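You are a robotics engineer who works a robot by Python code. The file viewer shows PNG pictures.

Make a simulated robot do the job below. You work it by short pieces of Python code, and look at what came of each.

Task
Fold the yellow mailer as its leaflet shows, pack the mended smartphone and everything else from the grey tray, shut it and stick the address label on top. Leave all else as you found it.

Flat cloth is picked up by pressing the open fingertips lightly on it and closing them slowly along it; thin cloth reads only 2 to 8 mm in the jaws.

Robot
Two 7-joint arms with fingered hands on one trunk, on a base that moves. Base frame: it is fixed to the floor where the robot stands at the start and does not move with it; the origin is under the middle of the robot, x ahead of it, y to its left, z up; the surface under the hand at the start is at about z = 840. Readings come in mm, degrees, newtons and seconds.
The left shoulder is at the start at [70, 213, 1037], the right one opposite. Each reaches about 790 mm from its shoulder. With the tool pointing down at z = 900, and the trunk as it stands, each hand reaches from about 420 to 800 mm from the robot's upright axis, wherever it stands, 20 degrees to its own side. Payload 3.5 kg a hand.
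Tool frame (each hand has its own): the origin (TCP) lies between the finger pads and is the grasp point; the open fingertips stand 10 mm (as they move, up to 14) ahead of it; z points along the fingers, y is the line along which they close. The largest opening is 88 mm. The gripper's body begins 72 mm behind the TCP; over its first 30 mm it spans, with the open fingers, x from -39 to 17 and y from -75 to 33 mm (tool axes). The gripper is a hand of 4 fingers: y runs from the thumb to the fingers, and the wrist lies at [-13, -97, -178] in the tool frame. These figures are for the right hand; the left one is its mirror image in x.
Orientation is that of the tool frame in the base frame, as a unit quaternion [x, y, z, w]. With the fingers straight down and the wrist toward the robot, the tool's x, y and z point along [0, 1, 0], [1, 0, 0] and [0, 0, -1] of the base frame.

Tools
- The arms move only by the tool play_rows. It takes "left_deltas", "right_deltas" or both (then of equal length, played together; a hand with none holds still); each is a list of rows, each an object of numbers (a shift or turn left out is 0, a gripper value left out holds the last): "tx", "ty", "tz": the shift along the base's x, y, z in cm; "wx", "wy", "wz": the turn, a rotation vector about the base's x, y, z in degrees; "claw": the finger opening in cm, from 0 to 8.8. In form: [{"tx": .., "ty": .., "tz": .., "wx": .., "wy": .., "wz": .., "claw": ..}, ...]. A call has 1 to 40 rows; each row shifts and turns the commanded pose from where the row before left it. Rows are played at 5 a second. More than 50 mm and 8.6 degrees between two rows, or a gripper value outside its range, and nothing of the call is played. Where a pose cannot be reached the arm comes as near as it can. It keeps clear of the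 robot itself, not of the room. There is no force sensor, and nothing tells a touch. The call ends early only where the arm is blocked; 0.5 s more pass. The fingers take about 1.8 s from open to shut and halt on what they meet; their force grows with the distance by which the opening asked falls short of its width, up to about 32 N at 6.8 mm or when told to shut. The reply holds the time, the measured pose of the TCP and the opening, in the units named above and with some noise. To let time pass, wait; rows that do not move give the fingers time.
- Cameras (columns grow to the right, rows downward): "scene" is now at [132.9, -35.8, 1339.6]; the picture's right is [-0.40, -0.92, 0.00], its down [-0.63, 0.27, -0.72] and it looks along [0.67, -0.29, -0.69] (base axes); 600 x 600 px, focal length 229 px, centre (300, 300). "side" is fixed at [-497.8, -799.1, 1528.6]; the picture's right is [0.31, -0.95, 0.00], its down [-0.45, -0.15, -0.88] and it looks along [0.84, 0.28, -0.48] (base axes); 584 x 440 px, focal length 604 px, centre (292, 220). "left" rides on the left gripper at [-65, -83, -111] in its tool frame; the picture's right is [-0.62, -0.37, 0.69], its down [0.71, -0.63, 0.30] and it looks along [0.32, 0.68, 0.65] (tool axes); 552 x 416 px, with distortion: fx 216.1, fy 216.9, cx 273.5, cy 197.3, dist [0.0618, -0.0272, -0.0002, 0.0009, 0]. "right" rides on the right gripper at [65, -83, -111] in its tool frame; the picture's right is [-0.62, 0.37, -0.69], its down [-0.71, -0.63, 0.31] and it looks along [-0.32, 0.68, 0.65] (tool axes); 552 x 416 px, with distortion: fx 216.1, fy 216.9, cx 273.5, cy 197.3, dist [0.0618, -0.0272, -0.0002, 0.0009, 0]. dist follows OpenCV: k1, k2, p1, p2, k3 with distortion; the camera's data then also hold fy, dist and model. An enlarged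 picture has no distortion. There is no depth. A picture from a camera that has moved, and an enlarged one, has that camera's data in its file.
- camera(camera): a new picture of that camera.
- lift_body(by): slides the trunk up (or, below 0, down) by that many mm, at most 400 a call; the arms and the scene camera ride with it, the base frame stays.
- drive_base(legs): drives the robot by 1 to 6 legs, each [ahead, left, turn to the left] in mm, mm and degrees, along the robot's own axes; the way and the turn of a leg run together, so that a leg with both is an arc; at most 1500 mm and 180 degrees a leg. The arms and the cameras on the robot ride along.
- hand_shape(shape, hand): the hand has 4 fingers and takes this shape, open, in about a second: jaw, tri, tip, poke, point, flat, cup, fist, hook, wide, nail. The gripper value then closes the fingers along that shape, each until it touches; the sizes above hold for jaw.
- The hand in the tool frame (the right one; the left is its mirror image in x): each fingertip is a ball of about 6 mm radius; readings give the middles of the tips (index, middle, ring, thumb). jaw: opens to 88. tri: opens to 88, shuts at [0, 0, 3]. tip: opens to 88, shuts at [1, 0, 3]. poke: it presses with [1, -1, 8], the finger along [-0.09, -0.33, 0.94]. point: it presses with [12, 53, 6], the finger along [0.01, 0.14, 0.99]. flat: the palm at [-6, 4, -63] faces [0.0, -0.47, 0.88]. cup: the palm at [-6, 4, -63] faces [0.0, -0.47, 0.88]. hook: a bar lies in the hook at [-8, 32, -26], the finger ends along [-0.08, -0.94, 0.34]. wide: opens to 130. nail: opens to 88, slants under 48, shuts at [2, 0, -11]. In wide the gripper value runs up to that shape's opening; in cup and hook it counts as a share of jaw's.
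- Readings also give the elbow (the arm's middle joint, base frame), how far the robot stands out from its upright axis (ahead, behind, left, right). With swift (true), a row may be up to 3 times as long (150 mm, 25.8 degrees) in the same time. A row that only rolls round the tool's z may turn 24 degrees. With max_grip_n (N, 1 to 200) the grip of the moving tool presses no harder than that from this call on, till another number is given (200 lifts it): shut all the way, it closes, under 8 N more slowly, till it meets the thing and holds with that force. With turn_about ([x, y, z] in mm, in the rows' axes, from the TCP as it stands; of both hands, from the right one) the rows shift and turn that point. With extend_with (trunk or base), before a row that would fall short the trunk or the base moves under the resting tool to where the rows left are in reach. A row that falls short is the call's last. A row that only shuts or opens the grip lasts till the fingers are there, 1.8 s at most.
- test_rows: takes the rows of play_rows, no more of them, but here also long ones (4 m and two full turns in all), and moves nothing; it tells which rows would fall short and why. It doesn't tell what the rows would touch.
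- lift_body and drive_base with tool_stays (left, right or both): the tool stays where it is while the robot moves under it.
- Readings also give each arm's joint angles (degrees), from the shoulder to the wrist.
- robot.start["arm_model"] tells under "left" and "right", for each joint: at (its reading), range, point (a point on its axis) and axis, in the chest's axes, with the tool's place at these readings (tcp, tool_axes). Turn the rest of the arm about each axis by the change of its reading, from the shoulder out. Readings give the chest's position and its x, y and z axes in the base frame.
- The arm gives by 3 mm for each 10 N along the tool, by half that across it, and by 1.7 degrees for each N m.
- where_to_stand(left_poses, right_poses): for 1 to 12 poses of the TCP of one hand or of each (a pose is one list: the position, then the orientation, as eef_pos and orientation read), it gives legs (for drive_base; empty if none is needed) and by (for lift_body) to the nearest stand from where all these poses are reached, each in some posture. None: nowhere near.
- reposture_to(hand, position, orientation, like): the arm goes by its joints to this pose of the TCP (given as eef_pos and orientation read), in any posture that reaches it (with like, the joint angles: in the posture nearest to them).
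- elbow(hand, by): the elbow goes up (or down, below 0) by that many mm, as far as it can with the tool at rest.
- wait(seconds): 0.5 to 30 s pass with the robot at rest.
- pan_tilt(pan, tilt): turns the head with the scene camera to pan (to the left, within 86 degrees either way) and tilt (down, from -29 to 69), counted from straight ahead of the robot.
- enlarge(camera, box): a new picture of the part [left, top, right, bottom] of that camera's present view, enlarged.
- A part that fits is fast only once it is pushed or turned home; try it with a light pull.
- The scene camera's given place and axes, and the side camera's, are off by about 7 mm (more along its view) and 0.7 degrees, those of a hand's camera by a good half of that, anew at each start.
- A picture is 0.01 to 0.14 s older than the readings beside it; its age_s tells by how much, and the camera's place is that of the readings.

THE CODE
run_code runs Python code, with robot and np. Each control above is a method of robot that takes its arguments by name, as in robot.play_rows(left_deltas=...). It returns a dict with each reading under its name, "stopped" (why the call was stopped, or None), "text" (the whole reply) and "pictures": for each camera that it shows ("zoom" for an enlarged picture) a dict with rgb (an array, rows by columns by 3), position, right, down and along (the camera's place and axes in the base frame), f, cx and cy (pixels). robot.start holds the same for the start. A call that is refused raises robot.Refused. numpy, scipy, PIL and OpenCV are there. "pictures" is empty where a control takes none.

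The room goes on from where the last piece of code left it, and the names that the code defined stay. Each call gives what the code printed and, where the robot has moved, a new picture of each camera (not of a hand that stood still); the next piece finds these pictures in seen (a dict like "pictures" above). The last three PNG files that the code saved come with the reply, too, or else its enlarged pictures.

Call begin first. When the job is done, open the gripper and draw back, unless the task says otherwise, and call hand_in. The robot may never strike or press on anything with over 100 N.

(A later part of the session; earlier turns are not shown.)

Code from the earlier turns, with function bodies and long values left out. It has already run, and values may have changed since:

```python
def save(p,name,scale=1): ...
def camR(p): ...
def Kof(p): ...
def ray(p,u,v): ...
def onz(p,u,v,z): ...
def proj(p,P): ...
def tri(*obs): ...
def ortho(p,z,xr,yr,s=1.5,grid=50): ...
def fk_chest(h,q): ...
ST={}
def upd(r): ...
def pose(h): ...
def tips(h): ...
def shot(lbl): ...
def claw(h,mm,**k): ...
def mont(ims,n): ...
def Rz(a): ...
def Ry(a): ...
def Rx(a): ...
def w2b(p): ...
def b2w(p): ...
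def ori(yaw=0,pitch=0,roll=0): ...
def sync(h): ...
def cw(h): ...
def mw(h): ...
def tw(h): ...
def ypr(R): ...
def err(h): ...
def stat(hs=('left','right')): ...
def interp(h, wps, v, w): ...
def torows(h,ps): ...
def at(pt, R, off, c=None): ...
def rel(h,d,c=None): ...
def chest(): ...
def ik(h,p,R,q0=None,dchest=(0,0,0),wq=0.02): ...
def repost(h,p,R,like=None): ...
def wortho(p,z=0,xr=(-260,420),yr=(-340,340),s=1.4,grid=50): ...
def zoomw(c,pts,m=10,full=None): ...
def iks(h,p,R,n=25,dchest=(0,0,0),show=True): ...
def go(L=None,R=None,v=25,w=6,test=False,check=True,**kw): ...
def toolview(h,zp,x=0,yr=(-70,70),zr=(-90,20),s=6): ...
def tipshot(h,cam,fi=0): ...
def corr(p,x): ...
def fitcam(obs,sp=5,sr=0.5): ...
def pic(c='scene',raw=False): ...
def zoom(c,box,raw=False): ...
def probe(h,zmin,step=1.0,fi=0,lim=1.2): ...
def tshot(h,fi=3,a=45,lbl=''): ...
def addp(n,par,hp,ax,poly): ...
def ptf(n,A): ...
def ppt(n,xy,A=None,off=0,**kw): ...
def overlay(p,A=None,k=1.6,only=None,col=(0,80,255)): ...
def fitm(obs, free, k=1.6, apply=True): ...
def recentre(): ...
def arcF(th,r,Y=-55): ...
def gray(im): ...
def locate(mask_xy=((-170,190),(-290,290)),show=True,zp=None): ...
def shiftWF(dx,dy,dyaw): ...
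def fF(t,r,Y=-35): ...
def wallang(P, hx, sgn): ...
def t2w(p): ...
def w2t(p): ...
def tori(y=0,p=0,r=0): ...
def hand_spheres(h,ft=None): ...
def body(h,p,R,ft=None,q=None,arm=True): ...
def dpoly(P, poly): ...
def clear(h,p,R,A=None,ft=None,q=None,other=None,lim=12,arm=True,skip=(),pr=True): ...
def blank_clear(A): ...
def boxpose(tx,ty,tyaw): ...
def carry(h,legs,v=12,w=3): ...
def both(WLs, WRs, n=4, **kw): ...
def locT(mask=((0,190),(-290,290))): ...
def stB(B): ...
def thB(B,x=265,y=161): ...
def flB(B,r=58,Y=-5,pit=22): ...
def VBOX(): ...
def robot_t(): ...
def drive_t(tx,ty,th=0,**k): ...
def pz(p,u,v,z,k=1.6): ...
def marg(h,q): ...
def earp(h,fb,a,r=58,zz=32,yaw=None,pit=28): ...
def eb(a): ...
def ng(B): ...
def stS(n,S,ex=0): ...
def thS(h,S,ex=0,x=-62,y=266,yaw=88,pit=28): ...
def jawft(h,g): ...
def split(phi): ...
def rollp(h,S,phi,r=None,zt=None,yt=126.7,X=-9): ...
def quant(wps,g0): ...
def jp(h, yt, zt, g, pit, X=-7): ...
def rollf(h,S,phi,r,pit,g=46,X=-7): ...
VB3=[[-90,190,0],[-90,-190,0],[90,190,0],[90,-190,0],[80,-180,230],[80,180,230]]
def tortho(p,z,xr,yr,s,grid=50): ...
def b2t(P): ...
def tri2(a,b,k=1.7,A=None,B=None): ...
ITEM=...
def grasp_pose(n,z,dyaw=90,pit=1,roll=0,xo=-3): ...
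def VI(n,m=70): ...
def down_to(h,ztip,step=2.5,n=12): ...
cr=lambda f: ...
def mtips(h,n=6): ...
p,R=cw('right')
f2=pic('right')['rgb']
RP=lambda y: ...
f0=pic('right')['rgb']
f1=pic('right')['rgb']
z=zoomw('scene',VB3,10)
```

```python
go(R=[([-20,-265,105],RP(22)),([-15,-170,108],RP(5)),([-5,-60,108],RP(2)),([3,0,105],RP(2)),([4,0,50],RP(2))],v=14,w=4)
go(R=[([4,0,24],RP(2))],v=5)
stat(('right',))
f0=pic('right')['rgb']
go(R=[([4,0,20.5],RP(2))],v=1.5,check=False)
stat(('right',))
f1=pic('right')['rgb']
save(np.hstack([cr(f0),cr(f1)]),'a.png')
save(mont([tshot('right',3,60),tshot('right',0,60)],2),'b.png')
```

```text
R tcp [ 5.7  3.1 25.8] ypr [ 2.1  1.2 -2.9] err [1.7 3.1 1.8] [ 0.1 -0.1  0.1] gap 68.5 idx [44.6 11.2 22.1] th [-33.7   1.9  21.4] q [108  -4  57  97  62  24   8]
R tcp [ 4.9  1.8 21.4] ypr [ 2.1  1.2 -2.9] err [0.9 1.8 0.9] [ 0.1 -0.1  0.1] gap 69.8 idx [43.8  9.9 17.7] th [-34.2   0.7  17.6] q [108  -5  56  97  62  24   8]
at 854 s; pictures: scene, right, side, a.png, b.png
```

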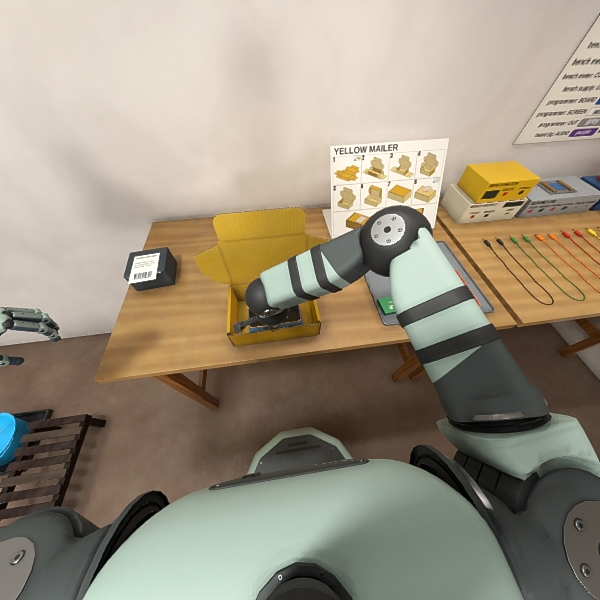

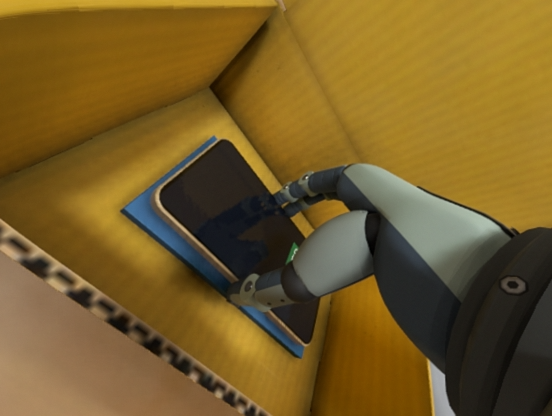

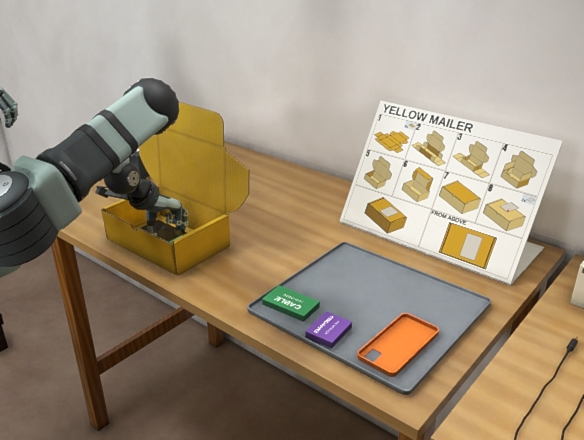

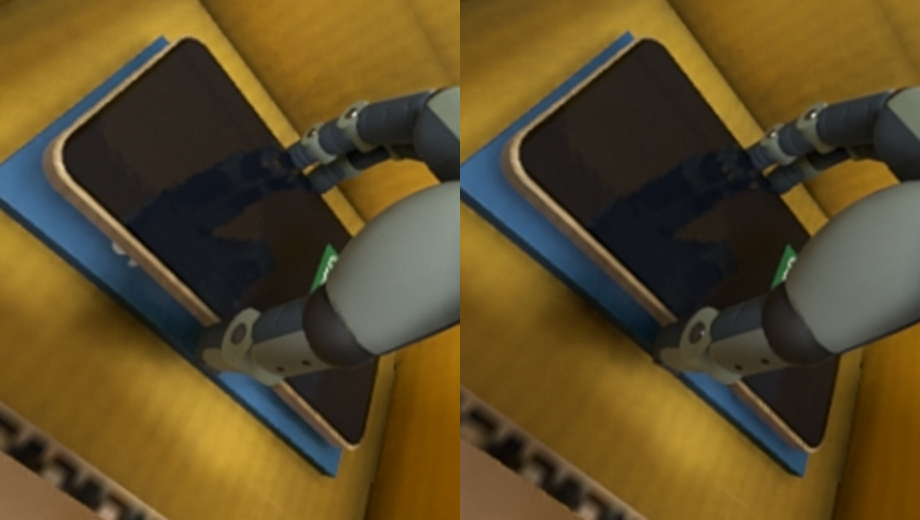

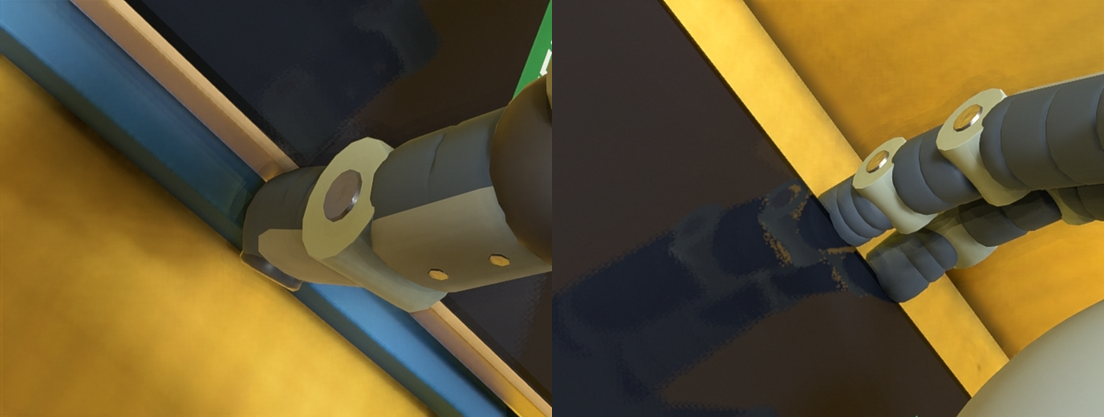

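```python
go(R=[([3,-1,18.3],RP(2))],v=1.2,check=False)
stat(('right',))
claw('right',82)
upd(robot.wait(seconds=0.5))
go(R=[([3,-1,50],RP(2))],v=8)
go(R=[([-5,0,130],ori(0,1,0)),([-20,-200,140],ori(15,1,0)),([-30,-277,140],ori(20,1,0))],v=25,w=6)
z=zoomw('scene',VB3,10); save(overlay(z),'a.png')
z=zoomw('scene',VI('cable',130)); save(tortho(z,17,(30,200),(-540,-290),4,grid=20),'b.png')
for n,dy in (('cable',0),('ear',90),('case',90)):
    p,R=grasp_pose(n,14,dyaw=dy,pit=1,roll=0,xo=0); print(n, go(R=[(p+[0,0,100],R),(p,R)],test=True))
```

```text
R tcp [ 4.5  0.1 20.9] ypr [ 2.1  1.2 -3. ] err [1.5 1.1 2.6] [ 0.  -0.2  0.1] gap 68.2 idx [43.4  8.2 17.3] th [-35.   -1.9  16.6] q [108  -4  56  97  61  24   8]
9 rows: ok
cable True
17 rows: ok
ear True
17 rows: right hand would fall short: row 12, 13, 15, 16, 17 (row 12: the arm is stretched; short by 25.0 mm and 5.0 degrees; no clear posture reaches the last pose from here; it does with the base 71.0 mm ahead and -71.0 to the left and the trunk moved by -150.0; with extend_with the robot looks for a place from which the rows are in reach)
right 
case False
at 863 s; pictures: scene, right, side, a.png, b.png
```

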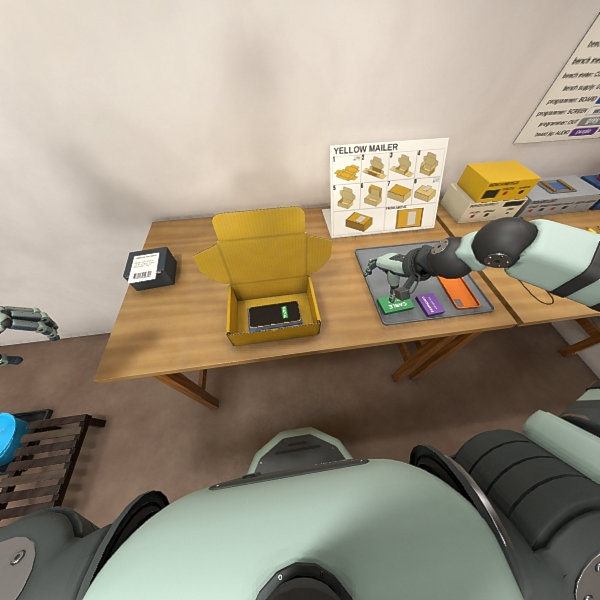

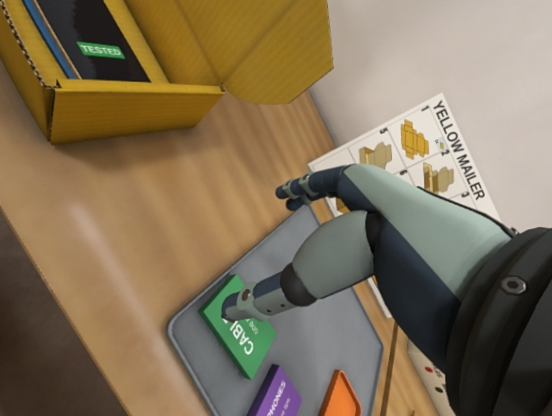

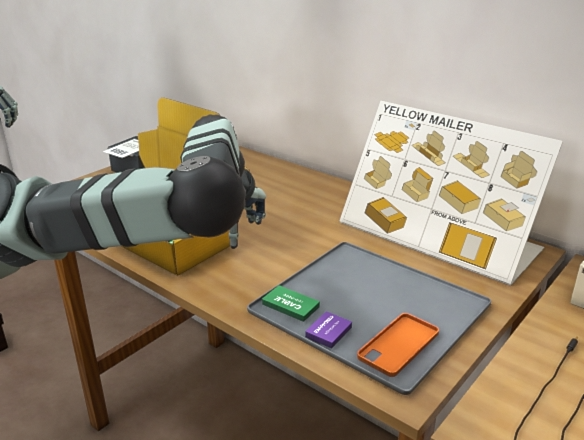

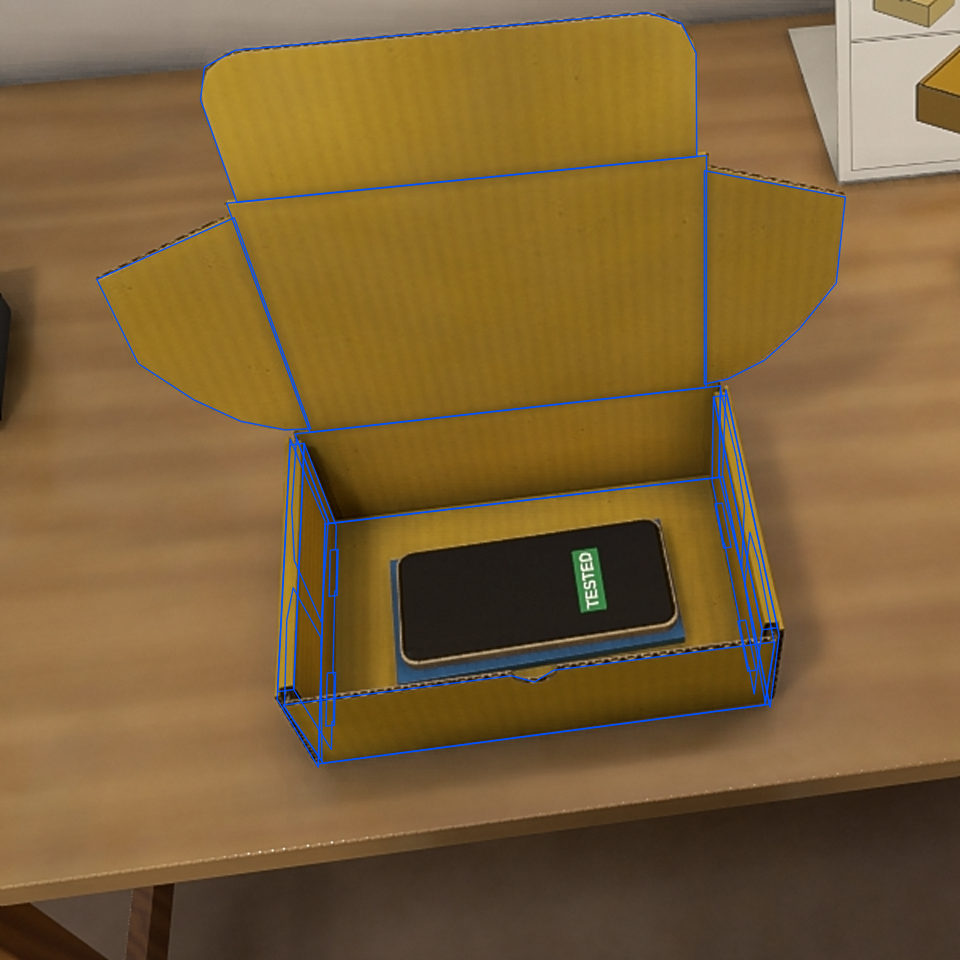

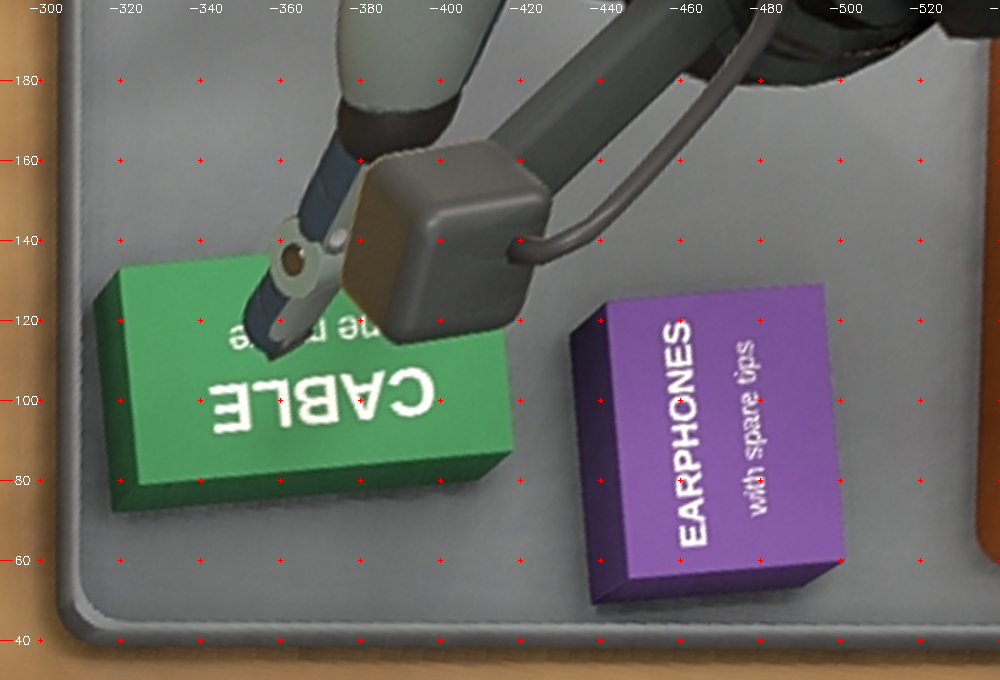

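```python
ITEM['cable']=((110.5,-369),5,54.5,17); ITEM['ear']=((93.3,-472.3),4.5,54.5,15.5)
p,R=grasp_pose('cable',22,dyaw=0,pit=1,roll=-2,xo=0)
go(R=[(p+[0,0,100],R,70),(p+[0,0,15],R)],v=20,w=6)
go(R=[(p,R)],v=5)
stat(('right',)); print(w2t(tw('right')).round(1))
save(mont([tshot('right',3,60),tshot('right',0,60)],2),'b.png')
save(zoomw('side',VI('cable',80)),'a.png',1.3)
```

```text
R tcp [  -9.5 -366.5   23.1] ypr [ 5.2  1.1 -2. ] err [0.  2.5 1.1] [ 0.  -0.1  0.2] gap 69.1 idx [  30.7 -355.4   20.5] th [ -51.5 -369.8   19.9] q [117  73  43 113  34  21 -65]
[[ 150.7 -355.4   20.5]
 [ 152.7 -369.8   20.9]
 [ 105.4 -386.5   69.9]
 [  68.5 -369.8   19.9]]
at 866 s; pictures: scene, right, side, b.png, a.png
```

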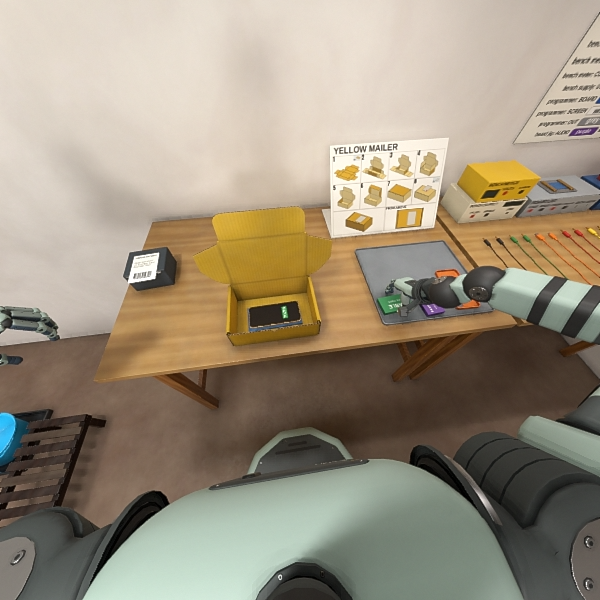

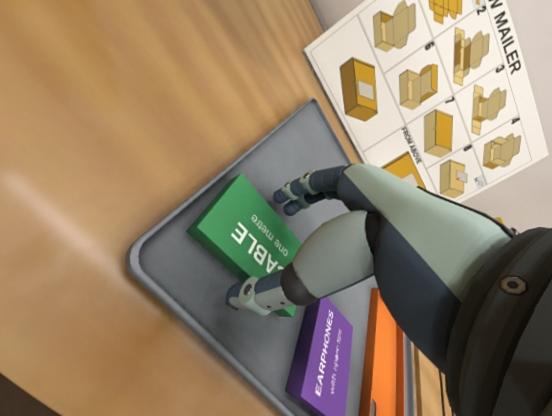

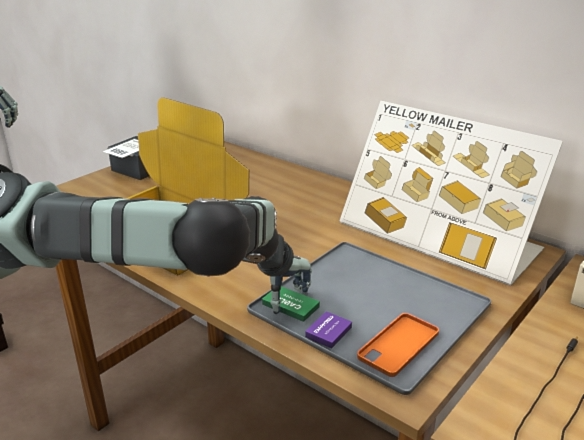

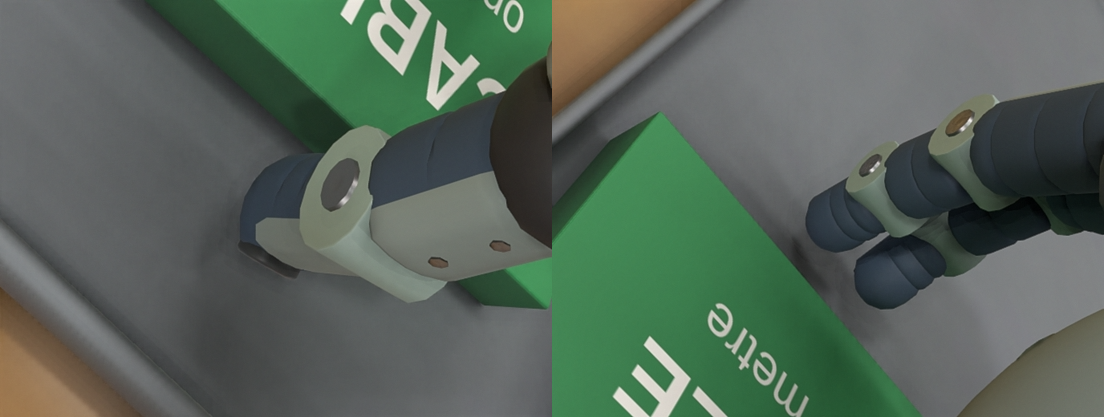

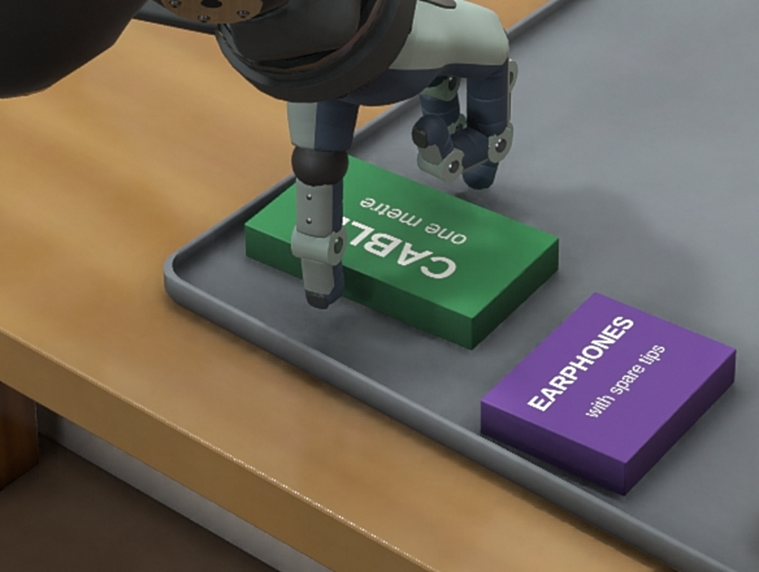

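```python
go(R=[rel('right',[0,-2,-6])],v=3,check=False)
down_to('right',11.5,step=2)
claw('right',44,max_grip_n=10)
upd(robot.wait(seconds=0.6))
stat(('right',)); zg=mw('right')[0][2]
f0=pic('right')['rgb']
go(R=[rel('right',[0,0,12])],v=3,check=False)
upd(robot.wait(seconds=1.5))
f1=pic('right')['rgb']
stat(('right',))
save(np.hstack([cr(f0),cr(f1)]),'a.png')
```

```text
[  -9.5 -371.    14.6] [0.4 1.6 1.3] [13.3 13.7 62.7 12.7]
[  -9.5 -371.    13.2] [0.7 0.6 0.3] [10.9 11.3 60.3 10.3]
R tcp [  -8.7 -368.4   14.5] ypr [ 5.2  0.9 -2. ] err [0.8 2.6 1.3] [-0.   0.1  0.2] gap 50.7 idx [  21.2 -358.7   10.4] th [ -40.5 -371.9   11.2] q [112  73  46 112  34  22 -67]
R tcp [  -8.4 -368.2   25.4] ypr [ 5.2  1.2 -2. ] err [1.1 2.8 0.2] [-0.  -0.2  0.2] gap 50.7 idx [  21.6 -358.5   21.4] th [ -40.1 -371.7   22. ] q [114  74  47 113  36  21 -66]
at 873 s; pictures: scene, right, side, a.png
```

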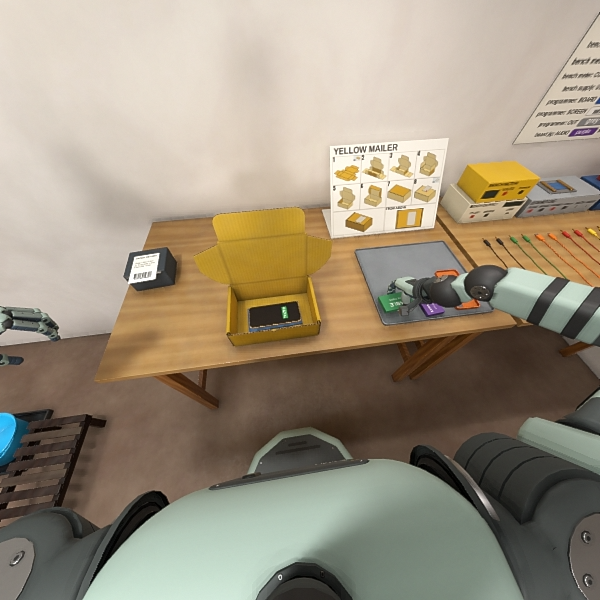

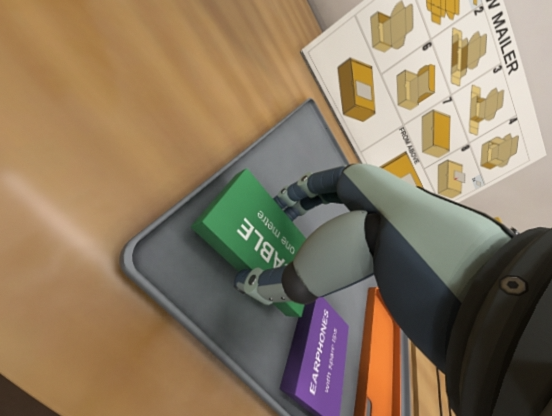

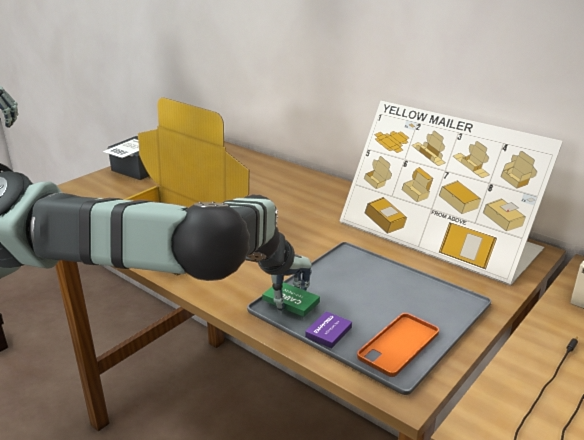

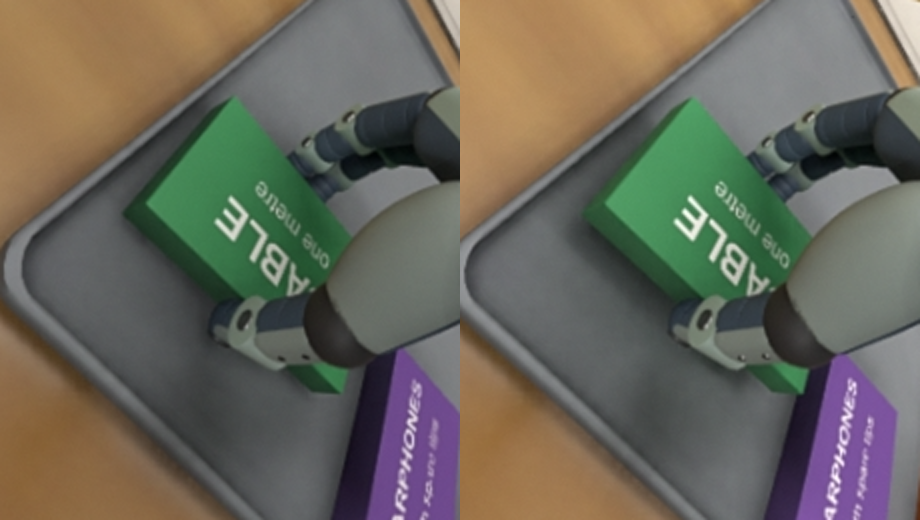

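```python
RC=lambda y: ori(y,1,-2)
go(R=[([-15,-360,70],RC(5)),([-20,-265,112],RC(5)),([-15,-150,112],RC(3)),([-5,0,112],RC(2)),([3,33,105],RC(2)),([3,33,50],RC(2))],v=18,w=4)
go(R=[([3,33,35],RC(2))],v=5)
stat(('right',))
f0=pic('right')['rgb']
go(R=[([3,33,29],RC(2))],v=1.5,check=False)
stat(('right',))
f1=pic('right')['rgb']
save(np.hstack([cr(f0),cr(f1)]),'a.png')
save(mont([tshot('right',3,60),tshot('right',0,60)],2),'b.png')
```

```text
R tcp [ 4.  34.6 35.7] ypr [ 1.8  1.2 -1.9] err [1.  1.6 0.7] [ 0.1 -0.2 -0.2] gap 49.7 idx [35.2 43.5 32.9] th [-27.1  34.7  31.6] q [107  -8  60  92  64  22   8]
R tcp [ 4.2 35.6 28.7] ypr [ 1.8  1.1 -2. ] err [ 1.2  2.6 -0.3] [-0.  -0.1 -0.2] gap 49.7 idx [35.4 44.5 25.8] th [-26.9  35.7  24.7] q [106  -9  60  92  64  22   8]
at 882 s; pictures: scene, right, side, a.png, b.png
```

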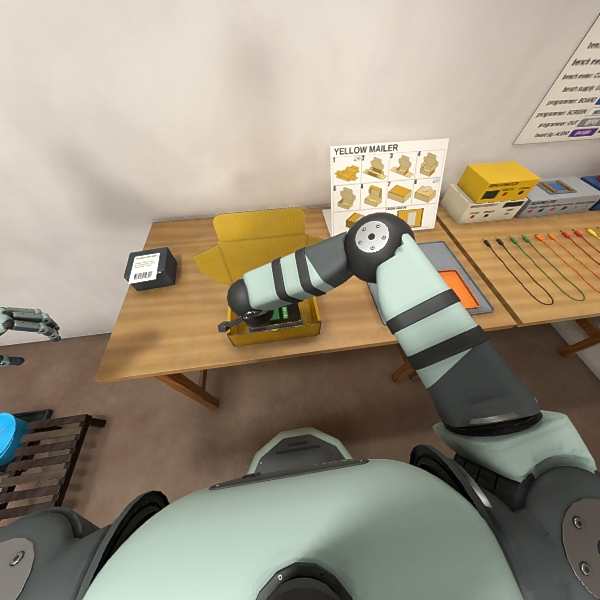

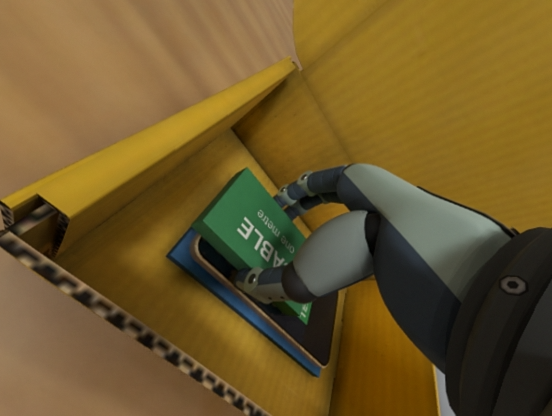

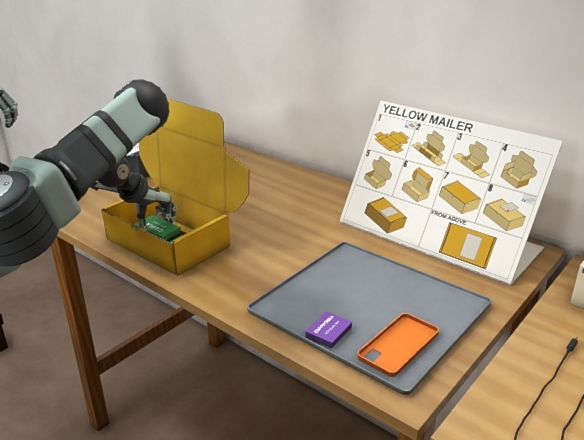

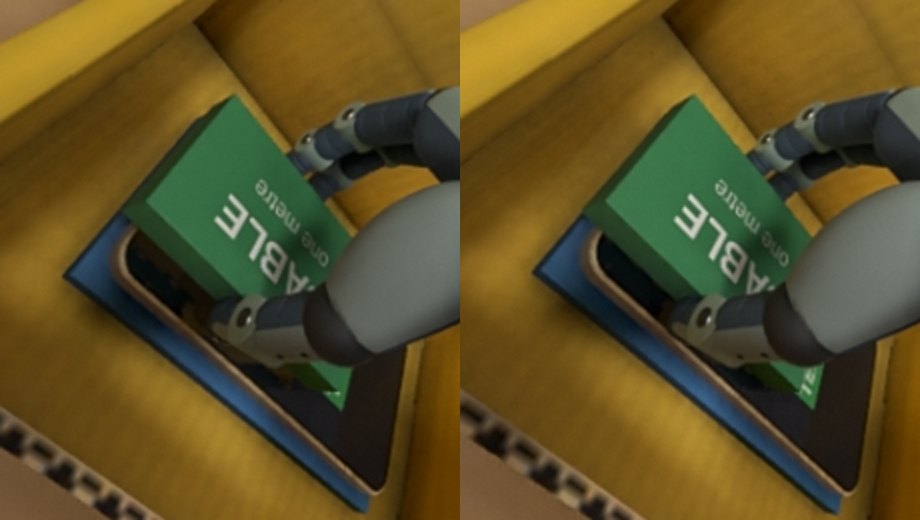

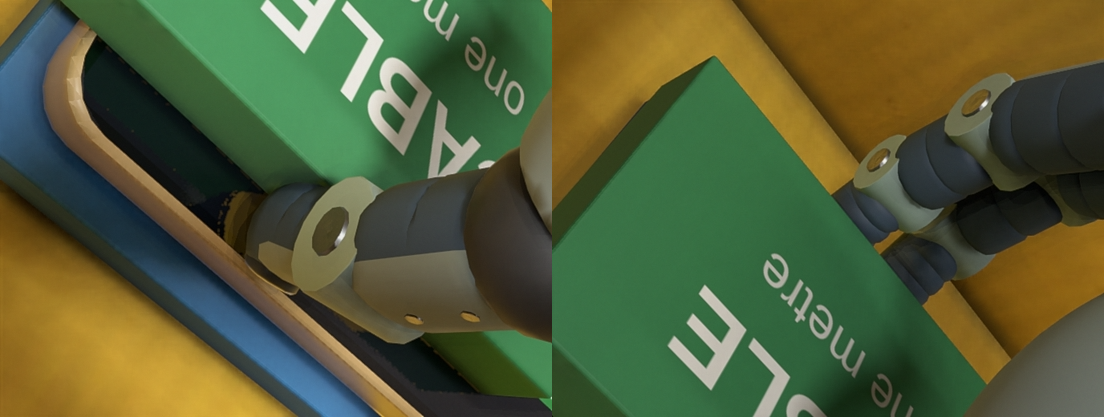

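```python
go(R=[rel('right',[0,0,-0.8])],check=False)
claw('right',66)
upd(robot.wait(seconds=0.5))
go(R=[([3,33,60],RC(2))],v=8)
go(R=[([-5,20,130],RC(0)),([-20,-200,140],RC(15)),([-25,-300,140],RC(40))],v=25,w=6)
z=zoomw('scene',VB3,10); save(wortho(z,31,(-100,100),(-130,130),3,grid=20),'c.png')
p,R=grasp_pose('ear',22,dyaw=90,pit=1,roll=-2,xo=0)
go(R=[(p+[0,0,100],R,70),(p+[0,0,15],R)],v=20,w=6)
go(R=[(p,R)],v=5)
stat(('right',)); print(w2t(tw('right')).round(1))
save(mont([tshot('right',3,60),tshot('right',0,60)],2),'b.png')
save(zoomw('scene',VI('ear',80)),'a.png',1.3)
```

```text
R tcp [ -25.5 -470.8   21. ] ypr [94.6  1.1 -1.7] err [ 1.2  1.5 -1. ] [0.  0.3 0.1] gap 71.1 idx [ -36.9 -431.7   18.3] th [ -21.4 -512.9   17.1] q [ 109   51   19   55   17  -75 -147]
[[  83.1 -431.7   18.3]
 [  98.6 -430.1   18.1]
 [ 115.2 -476.6   68.8]
 [  98.6 -512.9   17.1]]
at 896 s; pictures: scene, right, side, c.png, b.png, a.png
```

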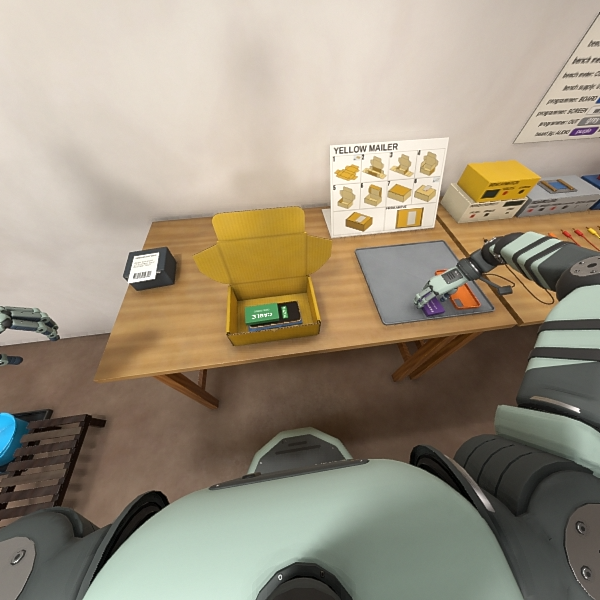

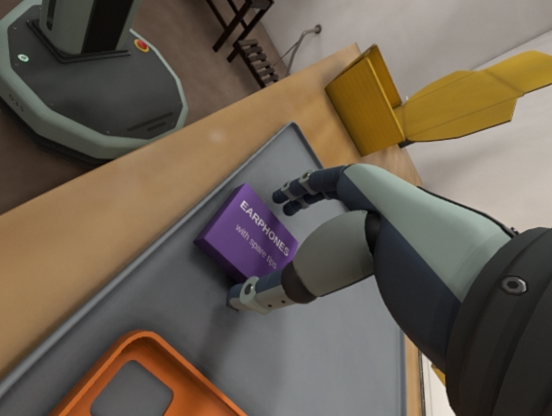

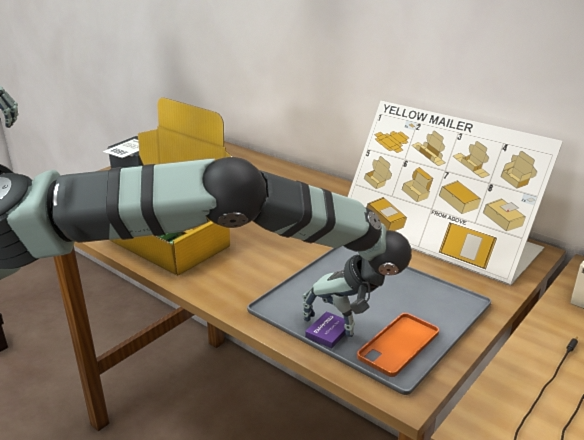

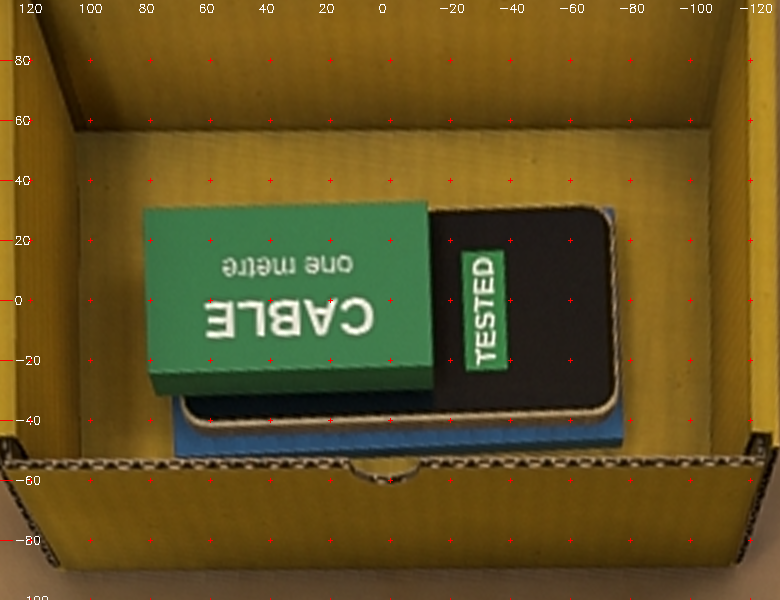

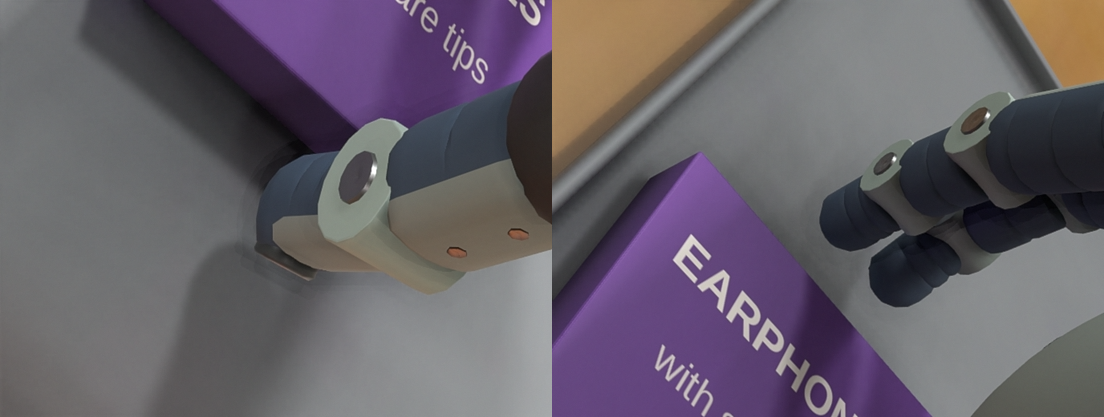

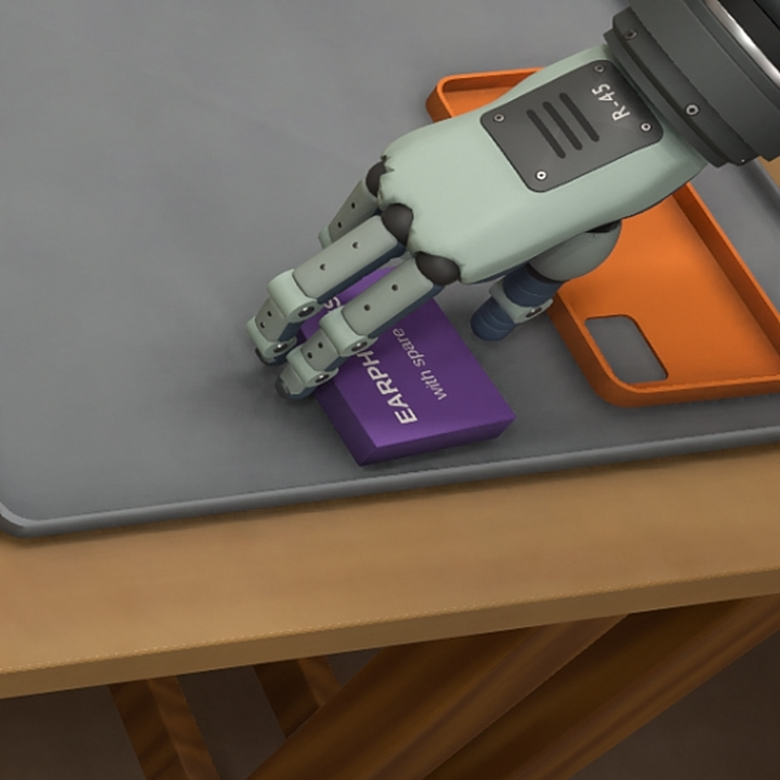

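```python
go(R=[rel('right',[-1,-1,-4])],v=3,check=False)
down_to('right',11.2,step=2)
claw('right',44,max_grip_n=10)
upd(robot.wait(seconds=0.6))
stat(('right',)); zg=mw('right')[0][2]
f0=pic('right')['rgb']
go(R=[rel('right',[0,0,12])],v=3,check=False)
upd(robot.wait(seconds=1.5))
f1=pic('right')['rgb']
stat(('right',))
save(np.hstack([cr(f0),cr(f1)]),'a.png')
z=zoomw('scene',VI('case',110)); save(tortho(z,14,(40,250),(-670,-500),4,grid=20),'b.png')
```

```text
[ -27.7 -473.3   16. ] [1.5 1.6 1. ] [14.3 14.1 64.8 13.1]
[ -27.7 -473.3   14. ] [2.1 1.1 0. ] [11.3 11.1 61.8 10.1]
R tcp [ -25.7 -472.2   14.5] ypr [94.6  0.9 -1.7] err [2.  1.1 0.5] [-0.1  0.3  0.1] gap 49.4 idx [ -35.5 -443.1   10.3] th [ -22.6 -506.    10.9] q [ 108   51   19   55   16  -75 -147]
R tcp [ -25.7 -470.8   26. ] ypr [94.6  1.2 -1.9] err [2.  2.5 0. ] [0.2 0.1 0.1] gap 49.4 idx [ -35.5 -441.7   21.9] th [ -22.6 -504.6   22.3] q [ 110   51   18   56   17  -75 -147]
at 902 s; pictures: scene, right, side, a.png, b.png
```

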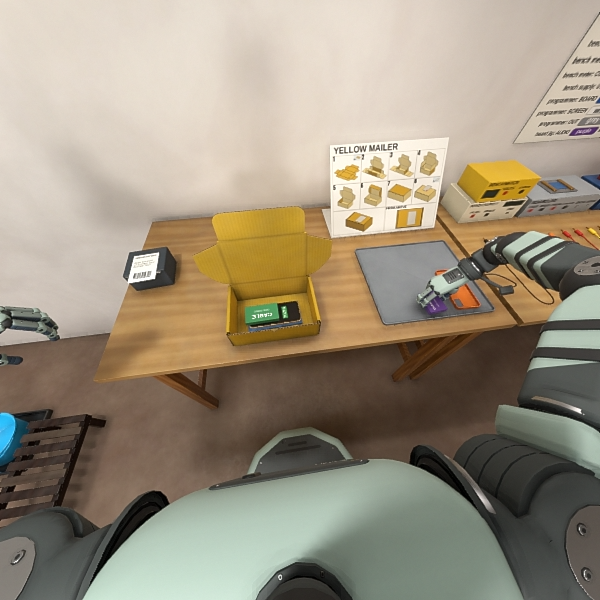

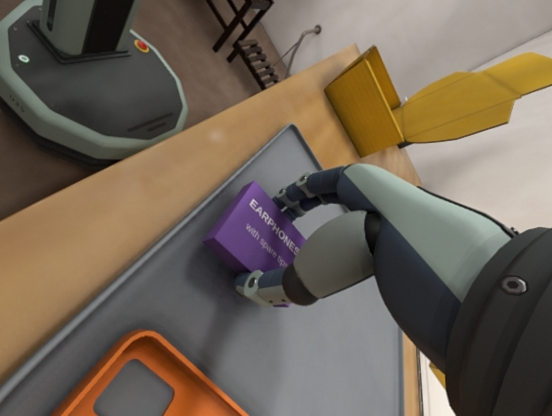

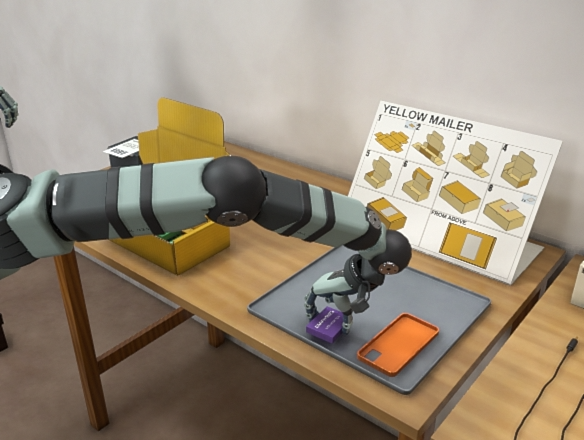

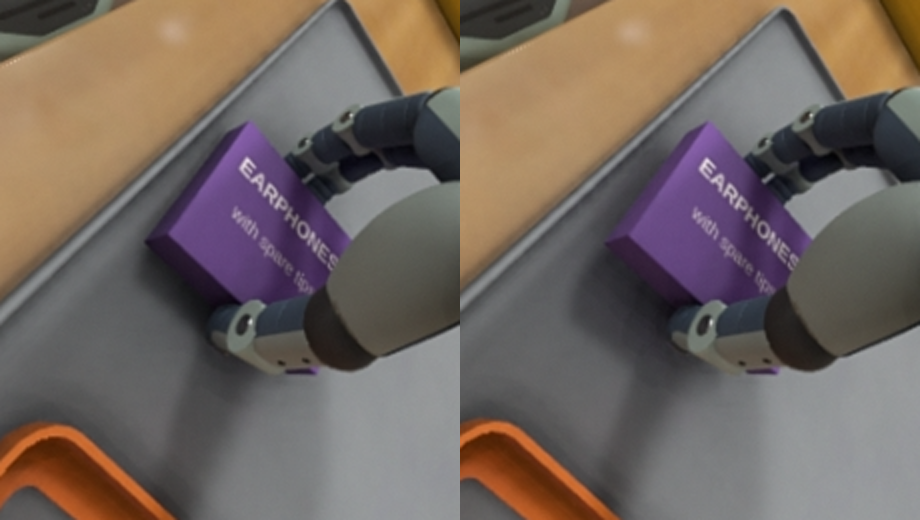

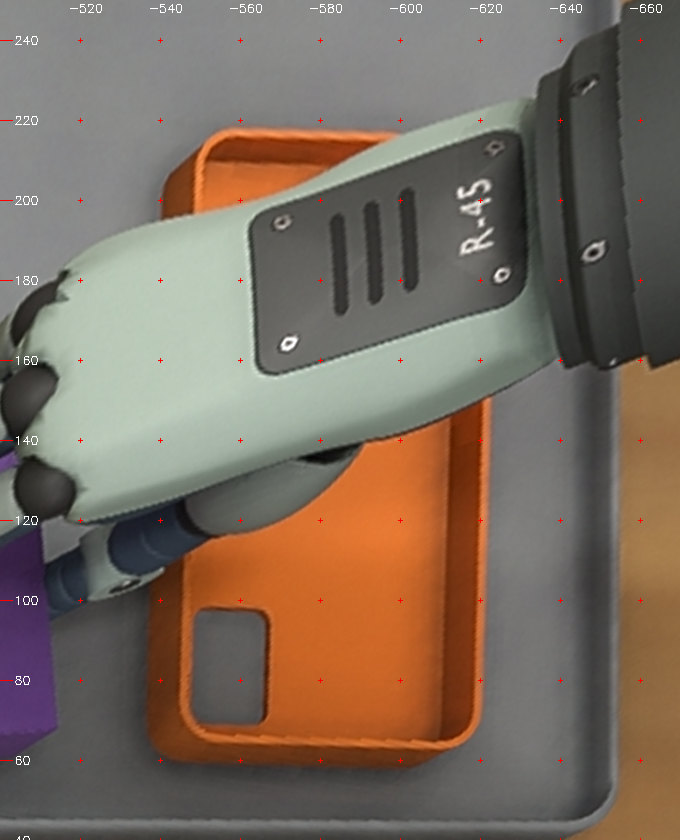

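```python
go(R=[rel('right',[0,0,40])],v=10)
go(R=[([-20,-400,90],RC(60)),([-20,-265,112],RC(15)),([-15,-150,112],RC(3)),([3,-54,108],RC(2)),([3,-54,60],RC(2))],v=18,w=5)
go(R=[([3,-54,49],RC(2))],v=5)
stat(('right',))
save(mont([tshot('right',3,90),tshot('right',0,90)],2),'b.png')
save(zoomw('side',[[a,b,c] for a in (-80,80) for b in(-120,120) for c in (0,90)]),'a.png',1.5)
```

```text
R tcp [  4.  -51.6  48.2] ypr [ 1.8  0.9 -2.2] err [ 1.   2.4 -0.8] [-0.2  0.1 -0.2] gap 42.3 idx [ 31.9 -43.   45.4] th [-24.4 -52.7  45.6] q [116   4  52 108  56  23   8]
at 912 s; pictures: scene, right, side, b.png, a.png
```

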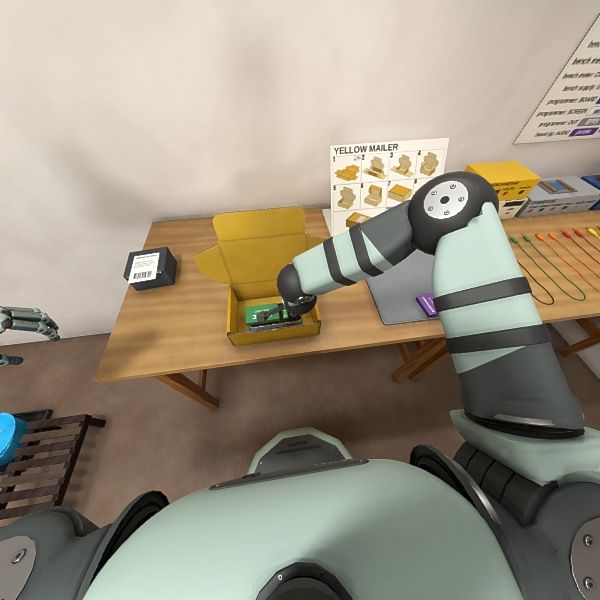

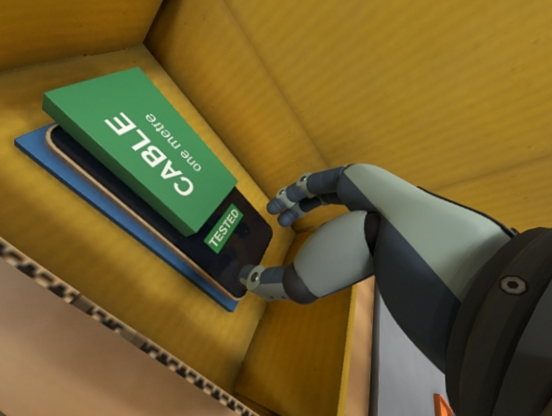

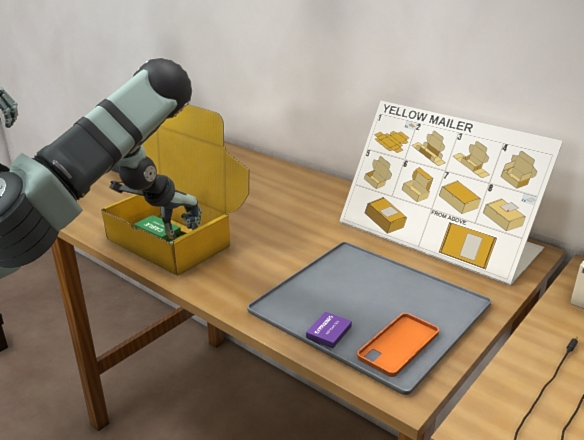

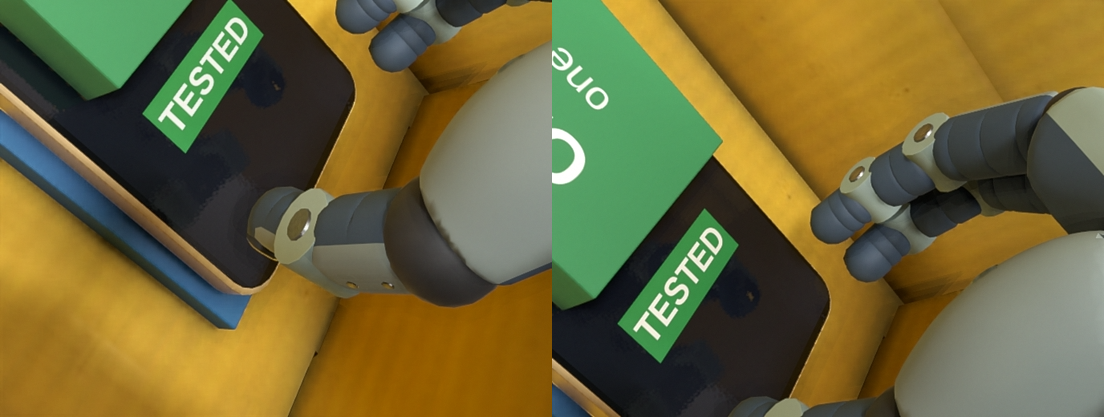

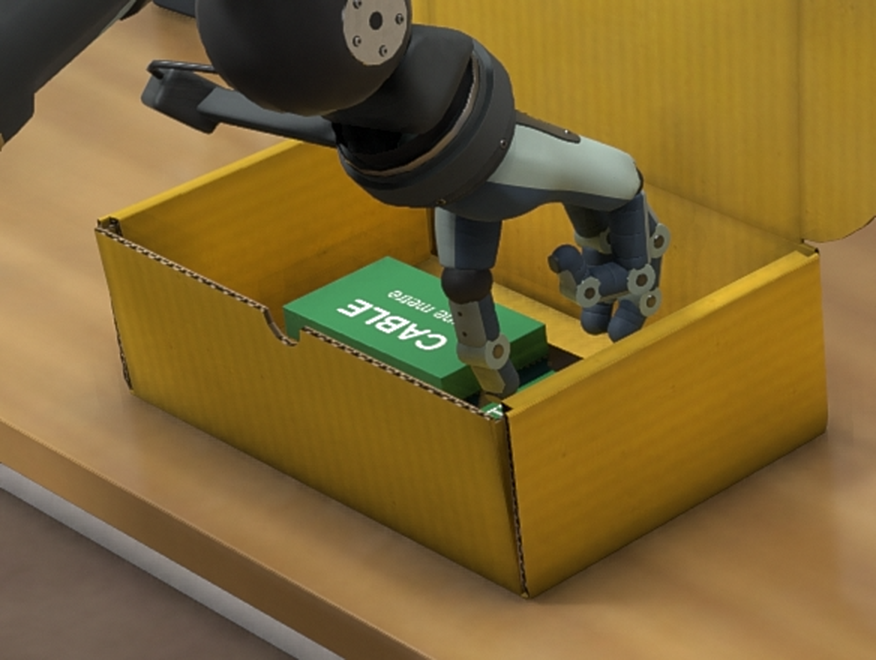

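```python
go(R=[([3,-54,112],RC(2)),([-20,-200,140],RC(15)),([-25,-280,150],RC(30))],v=25,w=6)
upd(robot.hand_shape(shape='jaw',hand='right'))
z=zoomw('scene',VI('ear',80)); save(tortho(z,15.5,(30,160),(-540,-410),6,grid=20),'a.png')
save(zoomw('side',VI('ear',70)),'b.png',1.3)
print(robot.wait(seconds=0.5)['text'])
```

```text
time: 916.4
left_eef_pos: [539.3, 262.5, 1071.9]
left_orientation: [0.986, 0.159, 0.006, 0.043]
left_finger_gap: 43.4
left_shape: jaw
left_fingertips: [[-4.7, 28.5, 2.4], [10.3, 27.8, 3.9], [23.3, 29.8, -0.5], [-0.3, -29.0, 2.3]]
left_joint angles: [64.7, 98.1, 145.6, 102.4, 84.1, -37.3, -122.1]
left_elbow: [295.7, 450.1, 1183.4]
right_eef_pos: [398.9, -410.0, 990.3]
right_orientation: [0.65, 0.759, -0.004, 0.02]
right_finger_gap: 88.1
right_shape: jaw
right_fingertips: [[5.7, 50.1, 2.3], [-8.5, 50.0, 3.0], [-22.8, 50.6, -0.8], [-0.2, -49.8, 0.9]]
right_joint angles: [142.9, 65.5, 40.2, 121.8, 44.7, -0.4, -66.7]
right_elbow: [45.1, -501.6, 1252.5]
trunk travel left (down, up): [-717.0, 123.0]
robot x, y, heading: [55.1, 1.5, -21.4]
stands out: [536.0, 265.0, 567.0, 549.0]
chest position: [57.4, 0.9, 1155.4]
chest axes: [[0.9316, -0.3635, -0.0009], [0.3635, 0.9316, -0.0003], [0.001, -0.0001, 1.0]]
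head pan, tilt: [-7.9, 55.0]
at 916 s; pictures: scene, right, side, a.png, b.png
```

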